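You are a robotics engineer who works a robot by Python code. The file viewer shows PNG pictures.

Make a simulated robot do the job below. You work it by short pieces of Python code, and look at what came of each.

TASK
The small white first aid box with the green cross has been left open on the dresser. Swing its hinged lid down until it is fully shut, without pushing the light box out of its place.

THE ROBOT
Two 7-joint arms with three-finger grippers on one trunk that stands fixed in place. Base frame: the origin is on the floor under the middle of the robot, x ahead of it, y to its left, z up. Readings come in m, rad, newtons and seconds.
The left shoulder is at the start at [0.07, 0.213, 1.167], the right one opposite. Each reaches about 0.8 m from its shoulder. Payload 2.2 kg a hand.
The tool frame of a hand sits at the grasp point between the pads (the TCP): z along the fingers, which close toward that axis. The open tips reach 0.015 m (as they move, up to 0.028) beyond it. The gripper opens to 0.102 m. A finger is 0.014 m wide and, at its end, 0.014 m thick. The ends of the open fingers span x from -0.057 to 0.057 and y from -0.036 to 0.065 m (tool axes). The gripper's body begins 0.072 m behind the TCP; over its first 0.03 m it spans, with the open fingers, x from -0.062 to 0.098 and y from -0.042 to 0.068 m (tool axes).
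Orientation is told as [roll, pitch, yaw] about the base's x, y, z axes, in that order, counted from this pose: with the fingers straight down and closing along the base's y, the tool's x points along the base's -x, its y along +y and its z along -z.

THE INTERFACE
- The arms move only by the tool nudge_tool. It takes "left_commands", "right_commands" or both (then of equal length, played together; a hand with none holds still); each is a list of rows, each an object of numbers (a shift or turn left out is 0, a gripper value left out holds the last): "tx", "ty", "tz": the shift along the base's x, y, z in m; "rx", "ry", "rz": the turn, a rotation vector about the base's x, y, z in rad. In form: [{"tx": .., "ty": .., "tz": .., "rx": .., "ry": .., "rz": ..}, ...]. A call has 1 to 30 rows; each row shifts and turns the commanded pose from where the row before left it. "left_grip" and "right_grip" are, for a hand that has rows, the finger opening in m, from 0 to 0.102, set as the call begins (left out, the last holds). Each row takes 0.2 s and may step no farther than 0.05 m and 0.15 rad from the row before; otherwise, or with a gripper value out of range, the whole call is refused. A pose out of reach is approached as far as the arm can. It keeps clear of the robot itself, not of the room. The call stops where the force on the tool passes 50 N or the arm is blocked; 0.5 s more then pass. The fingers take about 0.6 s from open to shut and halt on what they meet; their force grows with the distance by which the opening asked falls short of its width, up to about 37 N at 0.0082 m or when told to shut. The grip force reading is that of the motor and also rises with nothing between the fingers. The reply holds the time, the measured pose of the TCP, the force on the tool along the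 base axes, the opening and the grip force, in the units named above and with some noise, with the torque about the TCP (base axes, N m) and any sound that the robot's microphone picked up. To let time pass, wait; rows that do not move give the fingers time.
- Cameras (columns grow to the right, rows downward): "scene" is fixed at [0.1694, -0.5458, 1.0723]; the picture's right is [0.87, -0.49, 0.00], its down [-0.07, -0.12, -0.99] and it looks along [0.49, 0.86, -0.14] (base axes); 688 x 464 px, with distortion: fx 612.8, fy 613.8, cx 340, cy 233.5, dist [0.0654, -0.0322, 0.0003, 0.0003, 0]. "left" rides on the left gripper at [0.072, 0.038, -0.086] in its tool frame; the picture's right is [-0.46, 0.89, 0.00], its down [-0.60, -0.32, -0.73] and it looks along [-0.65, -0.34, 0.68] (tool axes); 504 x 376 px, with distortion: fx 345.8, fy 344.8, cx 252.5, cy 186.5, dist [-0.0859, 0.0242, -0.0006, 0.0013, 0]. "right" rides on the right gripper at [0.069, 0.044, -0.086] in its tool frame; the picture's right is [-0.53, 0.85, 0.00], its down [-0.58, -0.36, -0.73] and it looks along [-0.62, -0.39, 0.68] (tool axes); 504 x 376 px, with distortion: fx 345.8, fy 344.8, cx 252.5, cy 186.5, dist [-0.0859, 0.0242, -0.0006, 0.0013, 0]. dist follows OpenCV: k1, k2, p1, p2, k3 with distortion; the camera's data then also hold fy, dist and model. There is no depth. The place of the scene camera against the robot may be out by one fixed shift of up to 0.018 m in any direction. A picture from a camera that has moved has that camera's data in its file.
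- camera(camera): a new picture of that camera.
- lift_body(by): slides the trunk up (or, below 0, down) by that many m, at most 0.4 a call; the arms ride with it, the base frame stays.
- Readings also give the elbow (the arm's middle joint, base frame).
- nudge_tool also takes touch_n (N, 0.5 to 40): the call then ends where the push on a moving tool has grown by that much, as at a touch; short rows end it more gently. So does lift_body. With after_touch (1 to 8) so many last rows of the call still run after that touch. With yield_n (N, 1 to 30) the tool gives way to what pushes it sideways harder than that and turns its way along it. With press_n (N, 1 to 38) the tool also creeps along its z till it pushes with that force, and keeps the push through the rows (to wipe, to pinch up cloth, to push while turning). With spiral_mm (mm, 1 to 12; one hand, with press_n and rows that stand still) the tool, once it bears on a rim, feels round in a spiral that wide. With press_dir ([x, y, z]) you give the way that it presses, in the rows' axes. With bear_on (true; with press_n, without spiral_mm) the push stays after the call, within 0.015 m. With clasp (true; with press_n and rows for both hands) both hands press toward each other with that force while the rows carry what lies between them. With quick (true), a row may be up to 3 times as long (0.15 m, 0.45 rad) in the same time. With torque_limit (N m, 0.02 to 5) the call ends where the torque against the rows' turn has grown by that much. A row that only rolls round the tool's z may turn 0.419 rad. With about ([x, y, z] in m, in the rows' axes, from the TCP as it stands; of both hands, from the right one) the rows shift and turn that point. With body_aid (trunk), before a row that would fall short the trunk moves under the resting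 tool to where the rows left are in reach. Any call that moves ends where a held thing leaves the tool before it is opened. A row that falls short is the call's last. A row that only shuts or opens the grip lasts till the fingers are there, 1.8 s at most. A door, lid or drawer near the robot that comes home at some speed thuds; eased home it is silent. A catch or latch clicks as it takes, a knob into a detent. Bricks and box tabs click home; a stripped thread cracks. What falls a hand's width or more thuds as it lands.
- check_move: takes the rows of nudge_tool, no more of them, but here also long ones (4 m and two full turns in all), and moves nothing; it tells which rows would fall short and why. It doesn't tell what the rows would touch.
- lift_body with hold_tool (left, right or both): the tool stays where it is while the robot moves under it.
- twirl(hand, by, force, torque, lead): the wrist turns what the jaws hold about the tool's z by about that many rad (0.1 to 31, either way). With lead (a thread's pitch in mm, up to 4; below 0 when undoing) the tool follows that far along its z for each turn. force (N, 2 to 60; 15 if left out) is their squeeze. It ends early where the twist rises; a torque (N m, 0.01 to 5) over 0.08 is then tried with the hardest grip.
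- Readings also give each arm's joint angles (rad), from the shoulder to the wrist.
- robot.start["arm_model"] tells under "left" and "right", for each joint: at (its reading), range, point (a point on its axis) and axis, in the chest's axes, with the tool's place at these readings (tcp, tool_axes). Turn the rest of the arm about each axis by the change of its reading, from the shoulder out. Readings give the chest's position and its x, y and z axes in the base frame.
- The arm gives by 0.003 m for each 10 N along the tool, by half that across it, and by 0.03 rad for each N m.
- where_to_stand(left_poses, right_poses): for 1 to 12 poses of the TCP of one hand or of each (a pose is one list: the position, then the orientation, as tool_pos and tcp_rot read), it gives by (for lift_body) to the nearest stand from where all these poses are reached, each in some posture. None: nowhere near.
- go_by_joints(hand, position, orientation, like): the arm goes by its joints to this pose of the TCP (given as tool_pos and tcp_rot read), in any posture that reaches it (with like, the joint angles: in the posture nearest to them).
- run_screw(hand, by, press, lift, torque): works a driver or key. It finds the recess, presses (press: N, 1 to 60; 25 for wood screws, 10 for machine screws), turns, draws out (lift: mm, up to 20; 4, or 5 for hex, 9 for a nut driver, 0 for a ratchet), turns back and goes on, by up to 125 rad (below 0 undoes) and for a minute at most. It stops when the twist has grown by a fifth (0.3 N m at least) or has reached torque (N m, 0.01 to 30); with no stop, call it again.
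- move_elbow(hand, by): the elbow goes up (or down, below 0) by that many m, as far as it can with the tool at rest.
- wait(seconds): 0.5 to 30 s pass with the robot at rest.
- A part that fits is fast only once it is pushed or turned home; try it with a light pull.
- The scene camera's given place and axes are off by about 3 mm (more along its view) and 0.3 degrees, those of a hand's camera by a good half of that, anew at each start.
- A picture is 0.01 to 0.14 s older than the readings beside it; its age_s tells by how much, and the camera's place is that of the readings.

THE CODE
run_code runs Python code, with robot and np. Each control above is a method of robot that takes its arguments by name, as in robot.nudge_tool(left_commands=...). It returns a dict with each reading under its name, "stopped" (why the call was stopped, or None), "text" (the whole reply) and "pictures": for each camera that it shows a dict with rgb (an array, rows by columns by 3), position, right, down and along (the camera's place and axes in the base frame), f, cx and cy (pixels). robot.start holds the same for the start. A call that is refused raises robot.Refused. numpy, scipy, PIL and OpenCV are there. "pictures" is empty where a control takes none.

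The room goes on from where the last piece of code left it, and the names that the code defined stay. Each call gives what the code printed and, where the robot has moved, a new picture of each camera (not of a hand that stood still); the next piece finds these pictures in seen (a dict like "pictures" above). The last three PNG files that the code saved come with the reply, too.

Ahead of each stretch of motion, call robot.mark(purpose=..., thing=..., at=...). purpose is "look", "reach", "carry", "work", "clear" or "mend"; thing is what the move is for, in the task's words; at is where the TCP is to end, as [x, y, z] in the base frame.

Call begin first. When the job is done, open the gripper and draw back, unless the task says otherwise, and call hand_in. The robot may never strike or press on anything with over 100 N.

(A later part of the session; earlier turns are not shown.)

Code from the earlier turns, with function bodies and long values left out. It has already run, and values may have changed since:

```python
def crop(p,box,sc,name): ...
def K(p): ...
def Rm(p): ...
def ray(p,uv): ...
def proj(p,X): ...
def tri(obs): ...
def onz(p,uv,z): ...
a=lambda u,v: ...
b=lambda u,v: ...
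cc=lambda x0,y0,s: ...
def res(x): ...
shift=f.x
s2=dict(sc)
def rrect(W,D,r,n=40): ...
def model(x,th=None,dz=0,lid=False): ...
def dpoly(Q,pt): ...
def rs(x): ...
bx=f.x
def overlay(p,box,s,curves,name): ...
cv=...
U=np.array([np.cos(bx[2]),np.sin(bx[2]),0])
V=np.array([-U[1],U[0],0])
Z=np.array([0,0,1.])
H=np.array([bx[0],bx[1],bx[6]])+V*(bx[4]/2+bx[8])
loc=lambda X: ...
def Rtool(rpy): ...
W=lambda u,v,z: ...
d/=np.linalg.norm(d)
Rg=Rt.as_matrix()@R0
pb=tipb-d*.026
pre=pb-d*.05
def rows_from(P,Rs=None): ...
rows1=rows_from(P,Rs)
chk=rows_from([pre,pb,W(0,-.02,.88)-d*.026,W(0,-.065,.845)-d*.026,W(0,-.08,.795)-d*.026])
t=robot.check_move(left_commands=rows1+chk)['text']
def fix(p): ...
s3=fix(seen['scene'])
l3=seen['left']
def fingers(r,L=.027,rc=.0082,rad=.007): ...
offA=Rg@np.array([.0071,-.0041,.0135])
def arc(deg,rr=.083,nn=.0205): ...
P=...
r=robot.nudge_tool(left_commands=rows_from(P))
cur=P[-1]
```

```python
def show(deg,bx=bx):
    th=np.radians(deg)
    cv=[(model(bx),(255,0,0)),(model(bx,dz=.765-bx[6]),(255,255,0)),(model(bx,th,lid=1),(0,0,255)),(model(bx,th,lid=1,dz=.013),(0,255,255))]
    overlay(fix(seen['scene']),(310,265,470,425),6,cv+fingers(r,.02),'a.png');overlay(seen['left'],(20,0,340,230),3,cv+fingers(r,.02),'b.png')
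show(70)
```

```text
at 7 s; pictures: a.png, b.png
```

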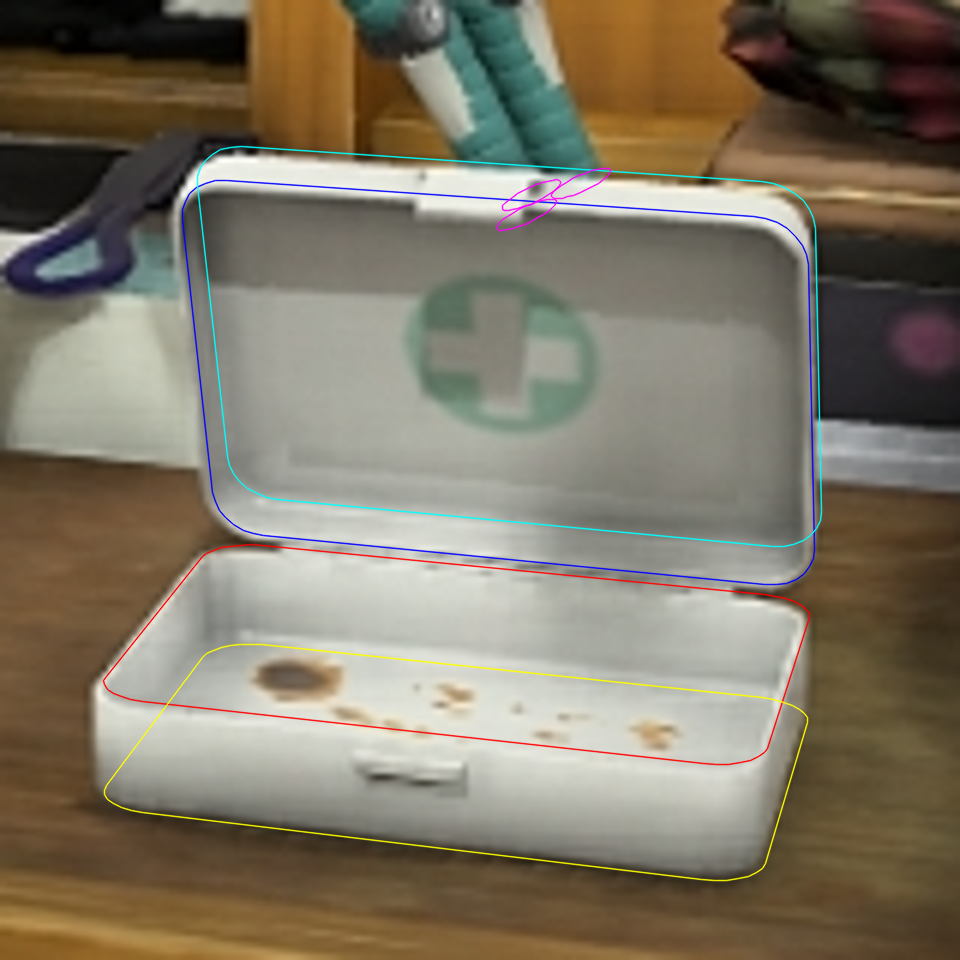

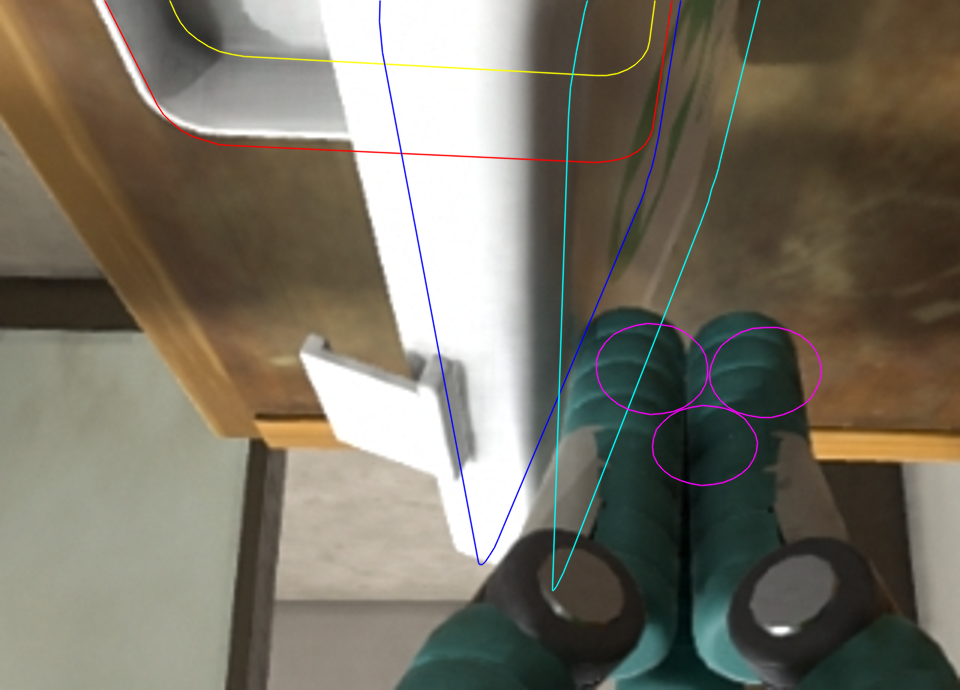

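```python
ds=[onz(s2,a(*n),.768)-onz(s2,a(*o),.768) for o,n in [((302,670),(296,679)),((657,727),(654,736)),((457,688),(452,696))]]
dm=np.mean(ds,0);print([(round(x@U,4),round(x@V,4)) for x in ds])
H0=H.copy();H=H0+dm;bx1=bx.copy();bx1[:2]+=dm[:2]
q=cur+offA-H;rho=np.hypot(q@V,q[2]);rr0=np.sqrt(rho**2-.0205**2);t0=np.degrees(np.arctan2(q[2],-q@V)-np.arctan2(.0205,rr0));print(rr0,t0)
ts=np.r_[np.linspace(t0,16,12)[1:],13,11]
P=[cur]+[arc(t,rr=np.interp(t,[45,t0],[.080,rr0])) for t in ts]
robot.mark(purpose='work',thing='lid of the first aid box',at=[float(x) for x in P[-1]])
r=robot.nudge_tool(left_commands=rows_from(P));print(r['text']);cur=P[-1];print(cur)
```

```text
[(np.float64(0.0), np.float64(-0.0054)), (np.float64(0.0001), np.float64(-0.005)), (np.float64(-0.0001), np.float64(-0.0047))]
0.08259863802619329 73.30246414182567
time: 9.5
left_tool_pos: [0.5492, 0.0473, 0.8395]
left_tcp_rot: [-0.18, -0.408, -0.133]
left_wrist_force: [1.0, -0.9, -0.1]
left_torque: [-0.01, 0.01, -0.03]
left_grip_width: 0.0
left_grip_force: 37.0
left_joint angles: [1.278, 0.506, -1.613, 1.63, 1.023, -1.044, 1.077]
left_elbow: [0.3359, 0.3358, 1.0841]
right_tool_pos: [0.5396, -0.1908, 1.0308]
right_tcp_rot: [-0.001, 0.001, 0.0]
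right_wrist_force: [0.6, -0.1, -0.5]
right_torque: [-0.01, 0.01, 0.02]
right_grip_width: 0.0998
right_grip_force: 0.0
right_joint angles: [1.552, 0.611, -1.274, 1.426, -1.632, 1.852, -2.337]
right_elbow: [0.3321, -0.3655, 1.1662]
left joints allow a turn about the tool's z of: [4.538, -2.793]
trunk travel left (down, up): [-0.704, 0.236]
chest position: [0.0008, 0.0009, 1.1651]
chest axes: [[1.0, 0.0, 0.0], [0.0, 1.0, 0.0], [0.0, 0.0, 1.0]]
[0.54919868 0.04730589 0.83766215]
at 9 s; pictures: scene, left
```

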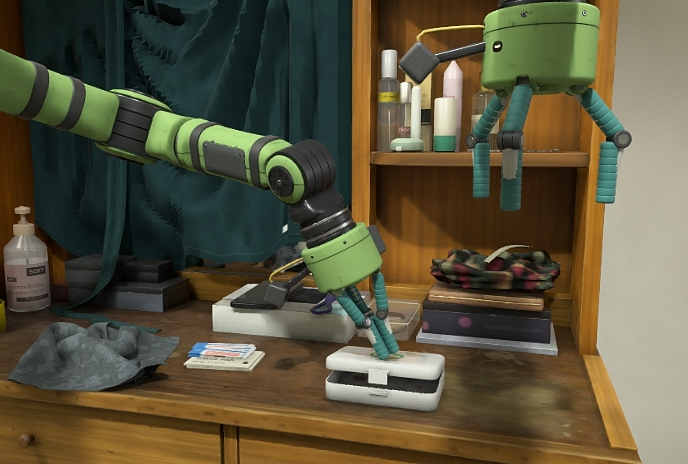

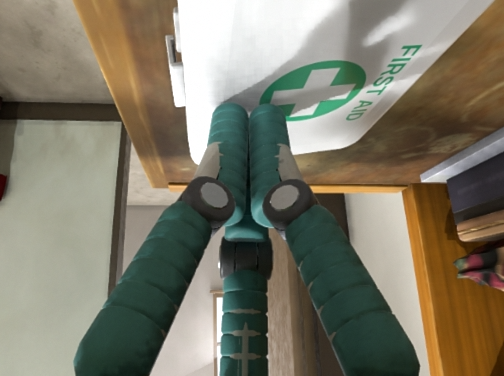

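```python
show(12,bx1);print(arc(0,.08),loc(arc(0,.08)),loc(cur))
```

```text
[0.54537925 0.04351491 0.82277407] [-0.003 -0.074  0.823] [-0.003 -0.069  0.838]
at 9 s; pictures: a.png, b.png
```

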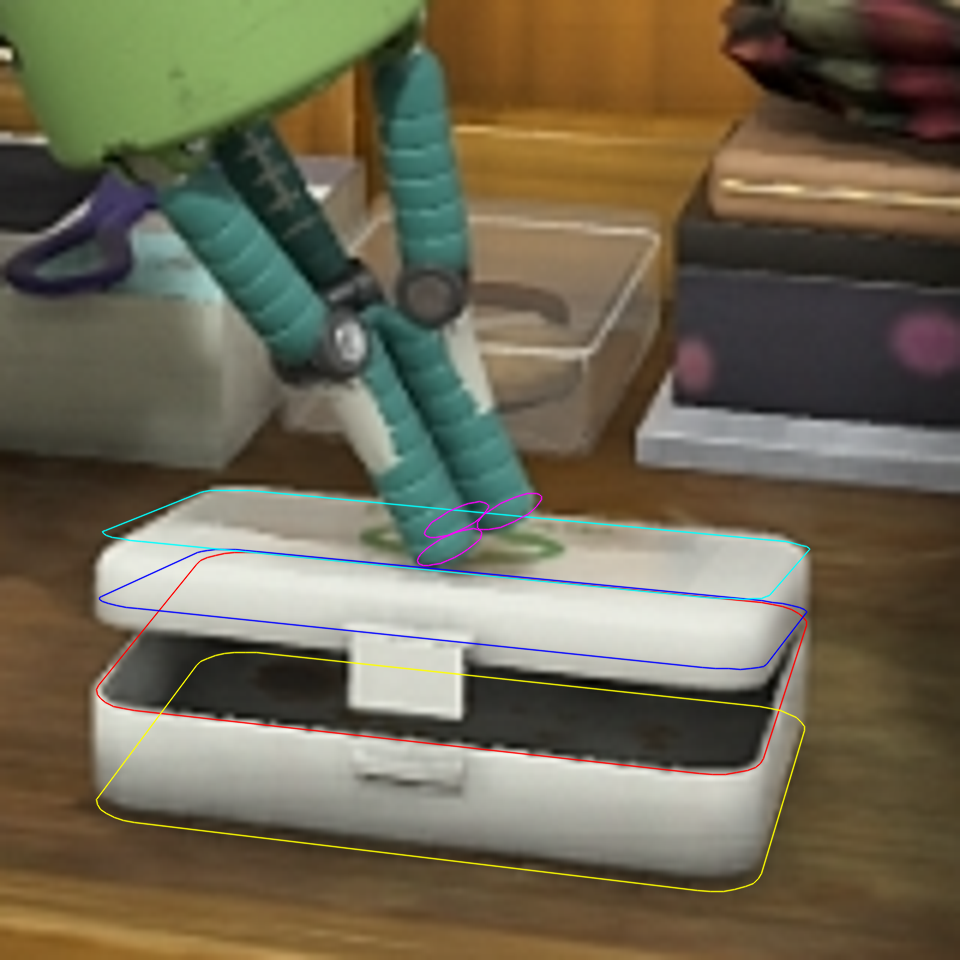

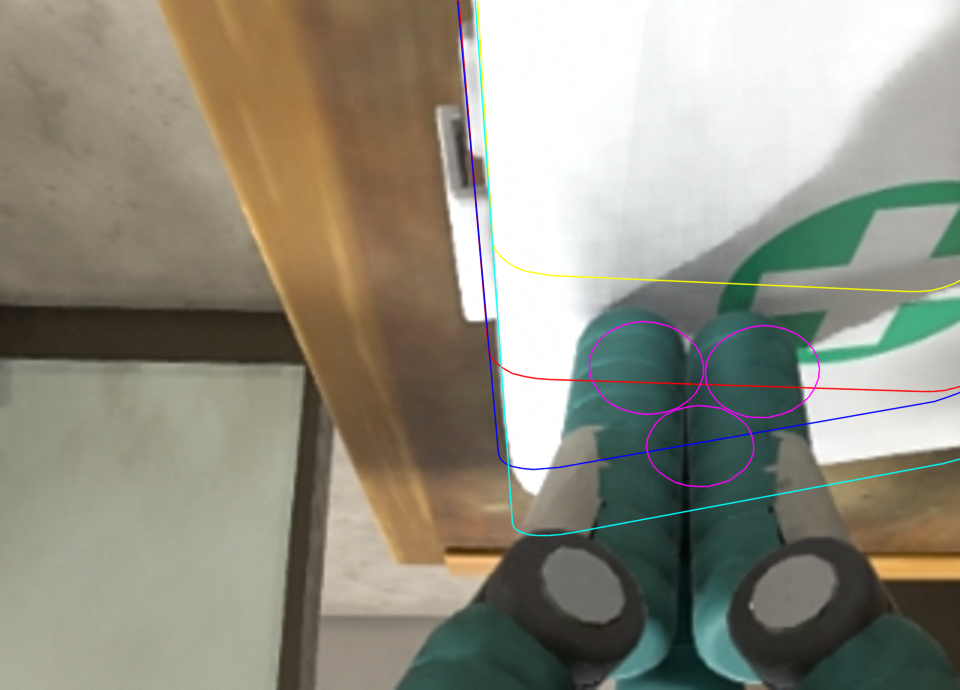

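```python
steps=[.002]*4+[.0015]*2+[.001]*8
P=[cur]
for s in steps:
    dn=cur[2]-P[-1][2]
    P.append(P[-1]-Z*s-V*s*(.27 if dn<.013 else 0))
robot.mark(purpose='work',thing='lid of the first aid box',at=[float(x) for x in P[-3]])
r=robot.nudge_tool(left_commands=rows_from(P),touch_n=10);print(r['text'])
```

```text
time: 12.5
left_tool_pos: [0.5448, 0.0436, 0.8242]
left_tcp_rot: [-0.185, -0.416, -0.13]
left_wrist_force: [-0.4, 1.5, 7.3]
left_torque: [0.01, 0.02, 0.0]
left_grip_width: 0.0
left_grip_force: 36.7
left_joint angles: [1.246, 0.497, -1.62, 1.618, 0.984, -1.021, 1.091]
left_elbow: [0.3351, 0.3302, 1.0757]
right_tool_pos: [0.5383, -0.1909, 1.0311]
right_tcp_rot: [-0.001, -0.001, 0.0]
right_wrist_force: [0.2, 0.1, -0.3]
right_torque: [0.03, -0.02, 0.0]
right_grip_width: 0.0998
right_grip_force: 0.0
right_joint angles: [1.552, 0.611, -1.274, 1.426, -1.632, 1.85, -2.337]
right_elbow: [0.3321, -0.3655, 1.1662]
left joints allow a turn about the tool's z of: [4.538, -2.793]
trunk travel left (down, up): [-0.704, 0.236]
chest position: [-0.0018, 0.0002, 1.166]
chest axes: [[1.0, 0.0, 0.0012], [0.0, 1.0, -0.0001], [-0.0012, 0.0001, 1.0]]
heard: click
at 13 s; pictures: scene, left
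```

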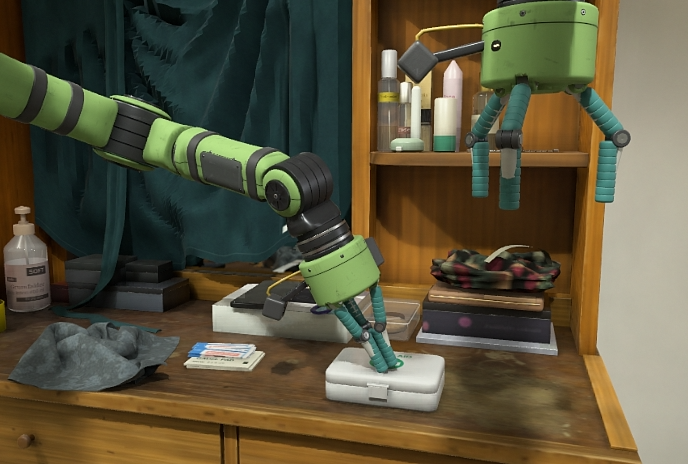

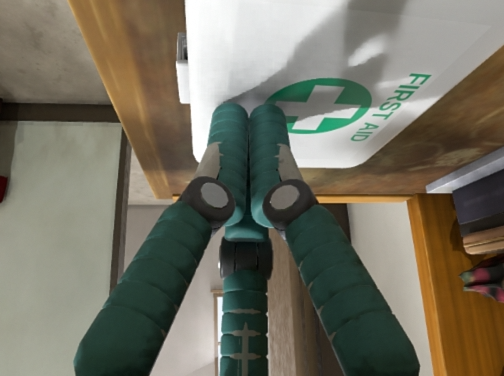

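```python
crop(seen['scene'],(315,330,455,420),7,'a.png');pressed=seen['scene']
```

```text
at 13 s; pictures: a.png
```

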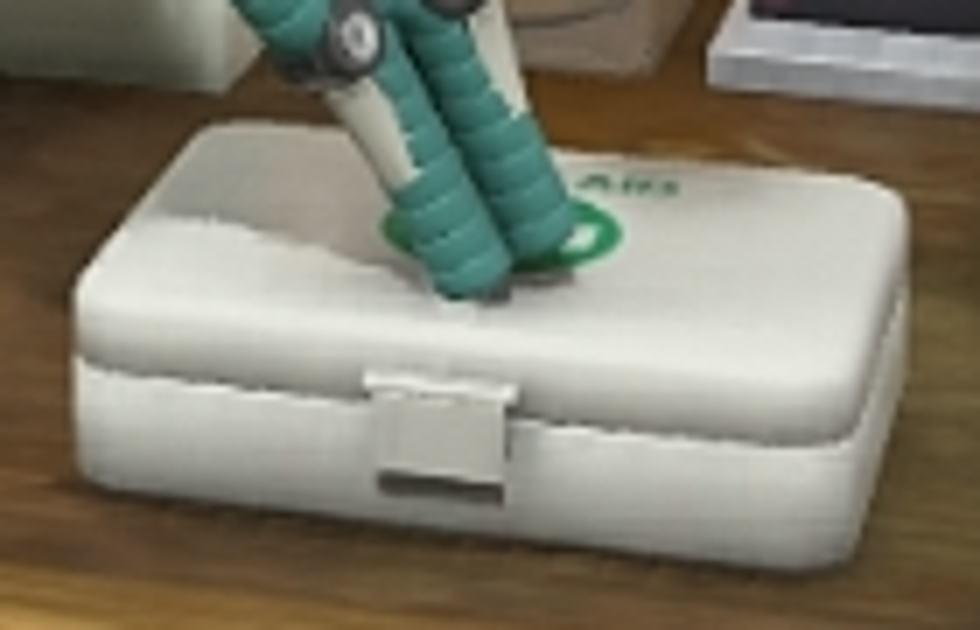

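```python
p=np.array(r['left_tool_pos']);back=np.array([-.07,.03,.10])
robot.mark(purpose='clear',thing='lid of the first aid box',at=[float(x) for x in p+Z*.03+back])
r=robot.nudge_tool(left_commands=[{'tz':.005},{'tz':.011},{'tz':.016}])
r=robot.nudge_tool(left_commands=rows_from([back*s for s in (0,.16,.38,.62,.82,.95,1)]),left_grip=.1);print(r['text'])
```

```text
time: 15.3
left_tool_pos: [0.4768, 0.0745, 0.9529]
left_tcp_rot: [-0.181, -0.411, -0.133]
left_wrist_force: [-0.1, -0.6, -0.5]
left_torque: [-0.01, -0.03, -0.01]
left_grip_width: 0.0978
left_grip_force: 0.1
left_joint angles: [1.447, 0.721, -1.506, 2.089, 1.155, -1.295, 1.232]
left_elbow: [0.3115, 0.3901, 1.1399]
right_tool_pos: [0.5395, -0.1912, 1.0298]
right_tcp_rot: [0.0, 0.001, 0.0]
right_wrist_force: [0.1, 0.1, 0.0]
right_torque: [0.0, 0.01, -0.04]
right_grip_width: 0.0998
right_grip_force: 0.0
right_joint angles: [1.55, 0.611, -1.274, 1.426, -1.632, 1.85, -2.337]
right_elbow: [0.3315, -0.3649, 1.1698]
left joints allow a turn about the tool's z of: [4.363, -2.269]
trunk travel left (down, up): [-0.704, 0.236]
chest position: [-0.0009, 0.0003, 1.1673]
chest axes: [[1.0, 0.0, -0.0001], [0.0, 1.0, 0.0001], [0.0001, -0.0001, 1.0]]
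at 15 s; pictures: scene, left
```

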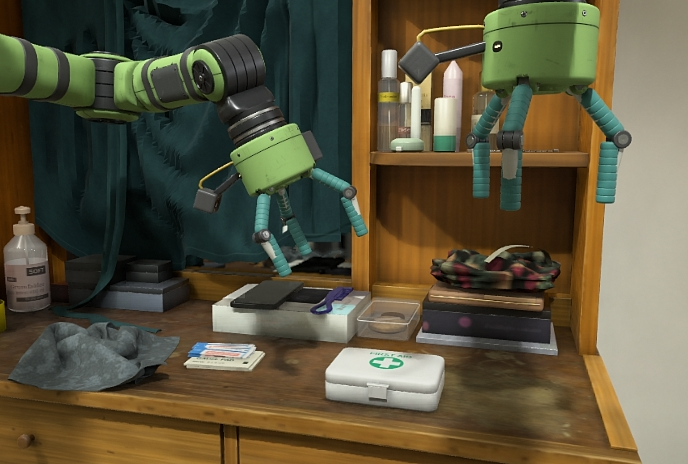

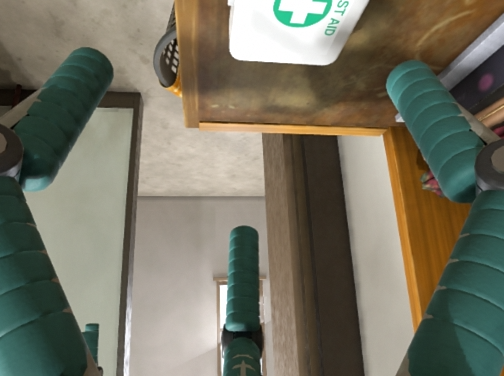

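```python
crop(seen['scene'],(315,330,455,420),7,'a.png')
overlay(fix(seen['scene']),(315,330,455,420),7,[(model(bx),(255,0,0)),(model(bx1),(0,0,255))],'b.png')
```

```text
at 15 s; pictures: a.png, b.png
```

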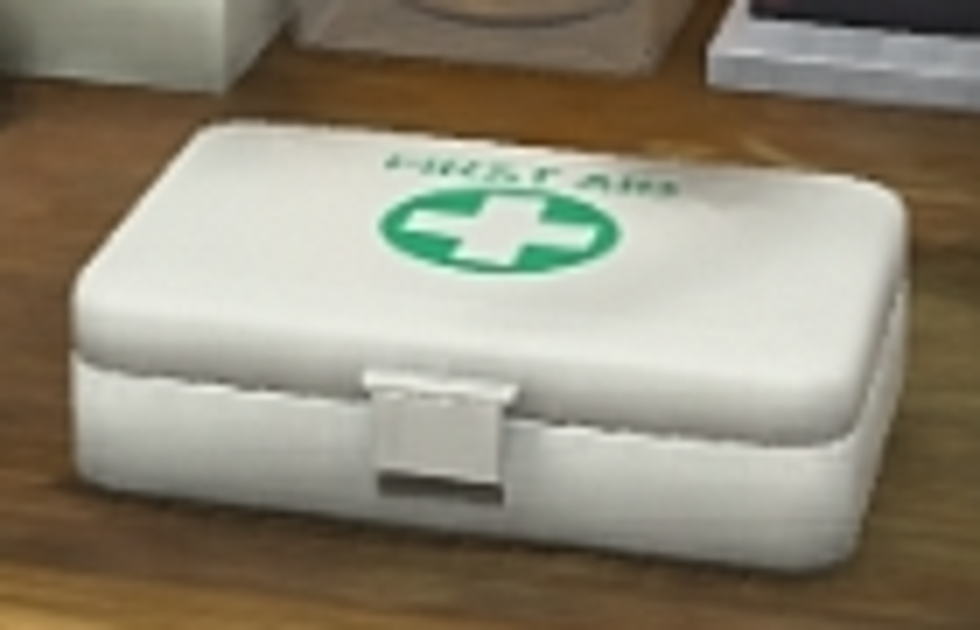

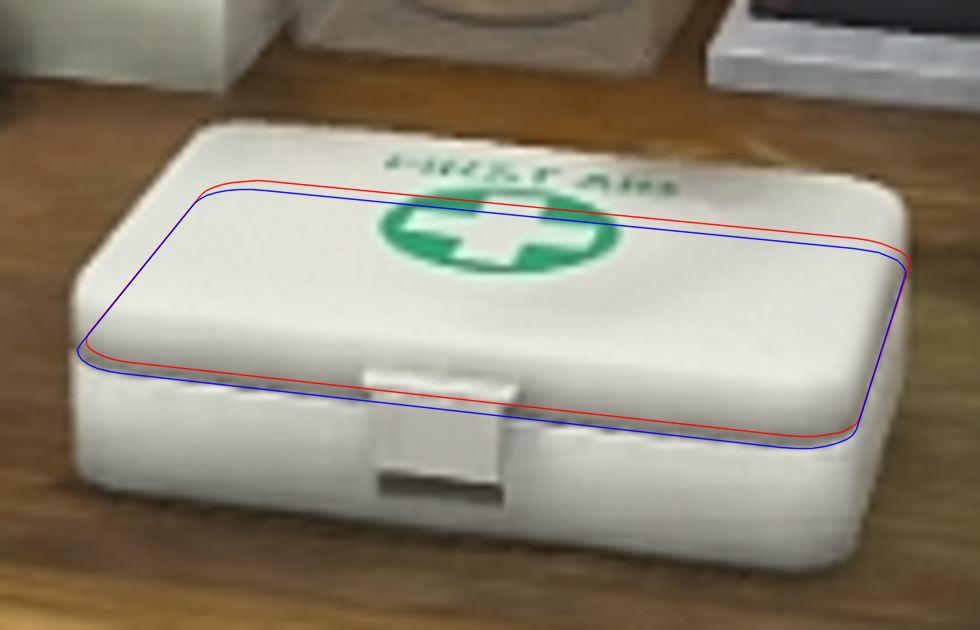

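Request:
hand_in()

```text
Handed in.
```

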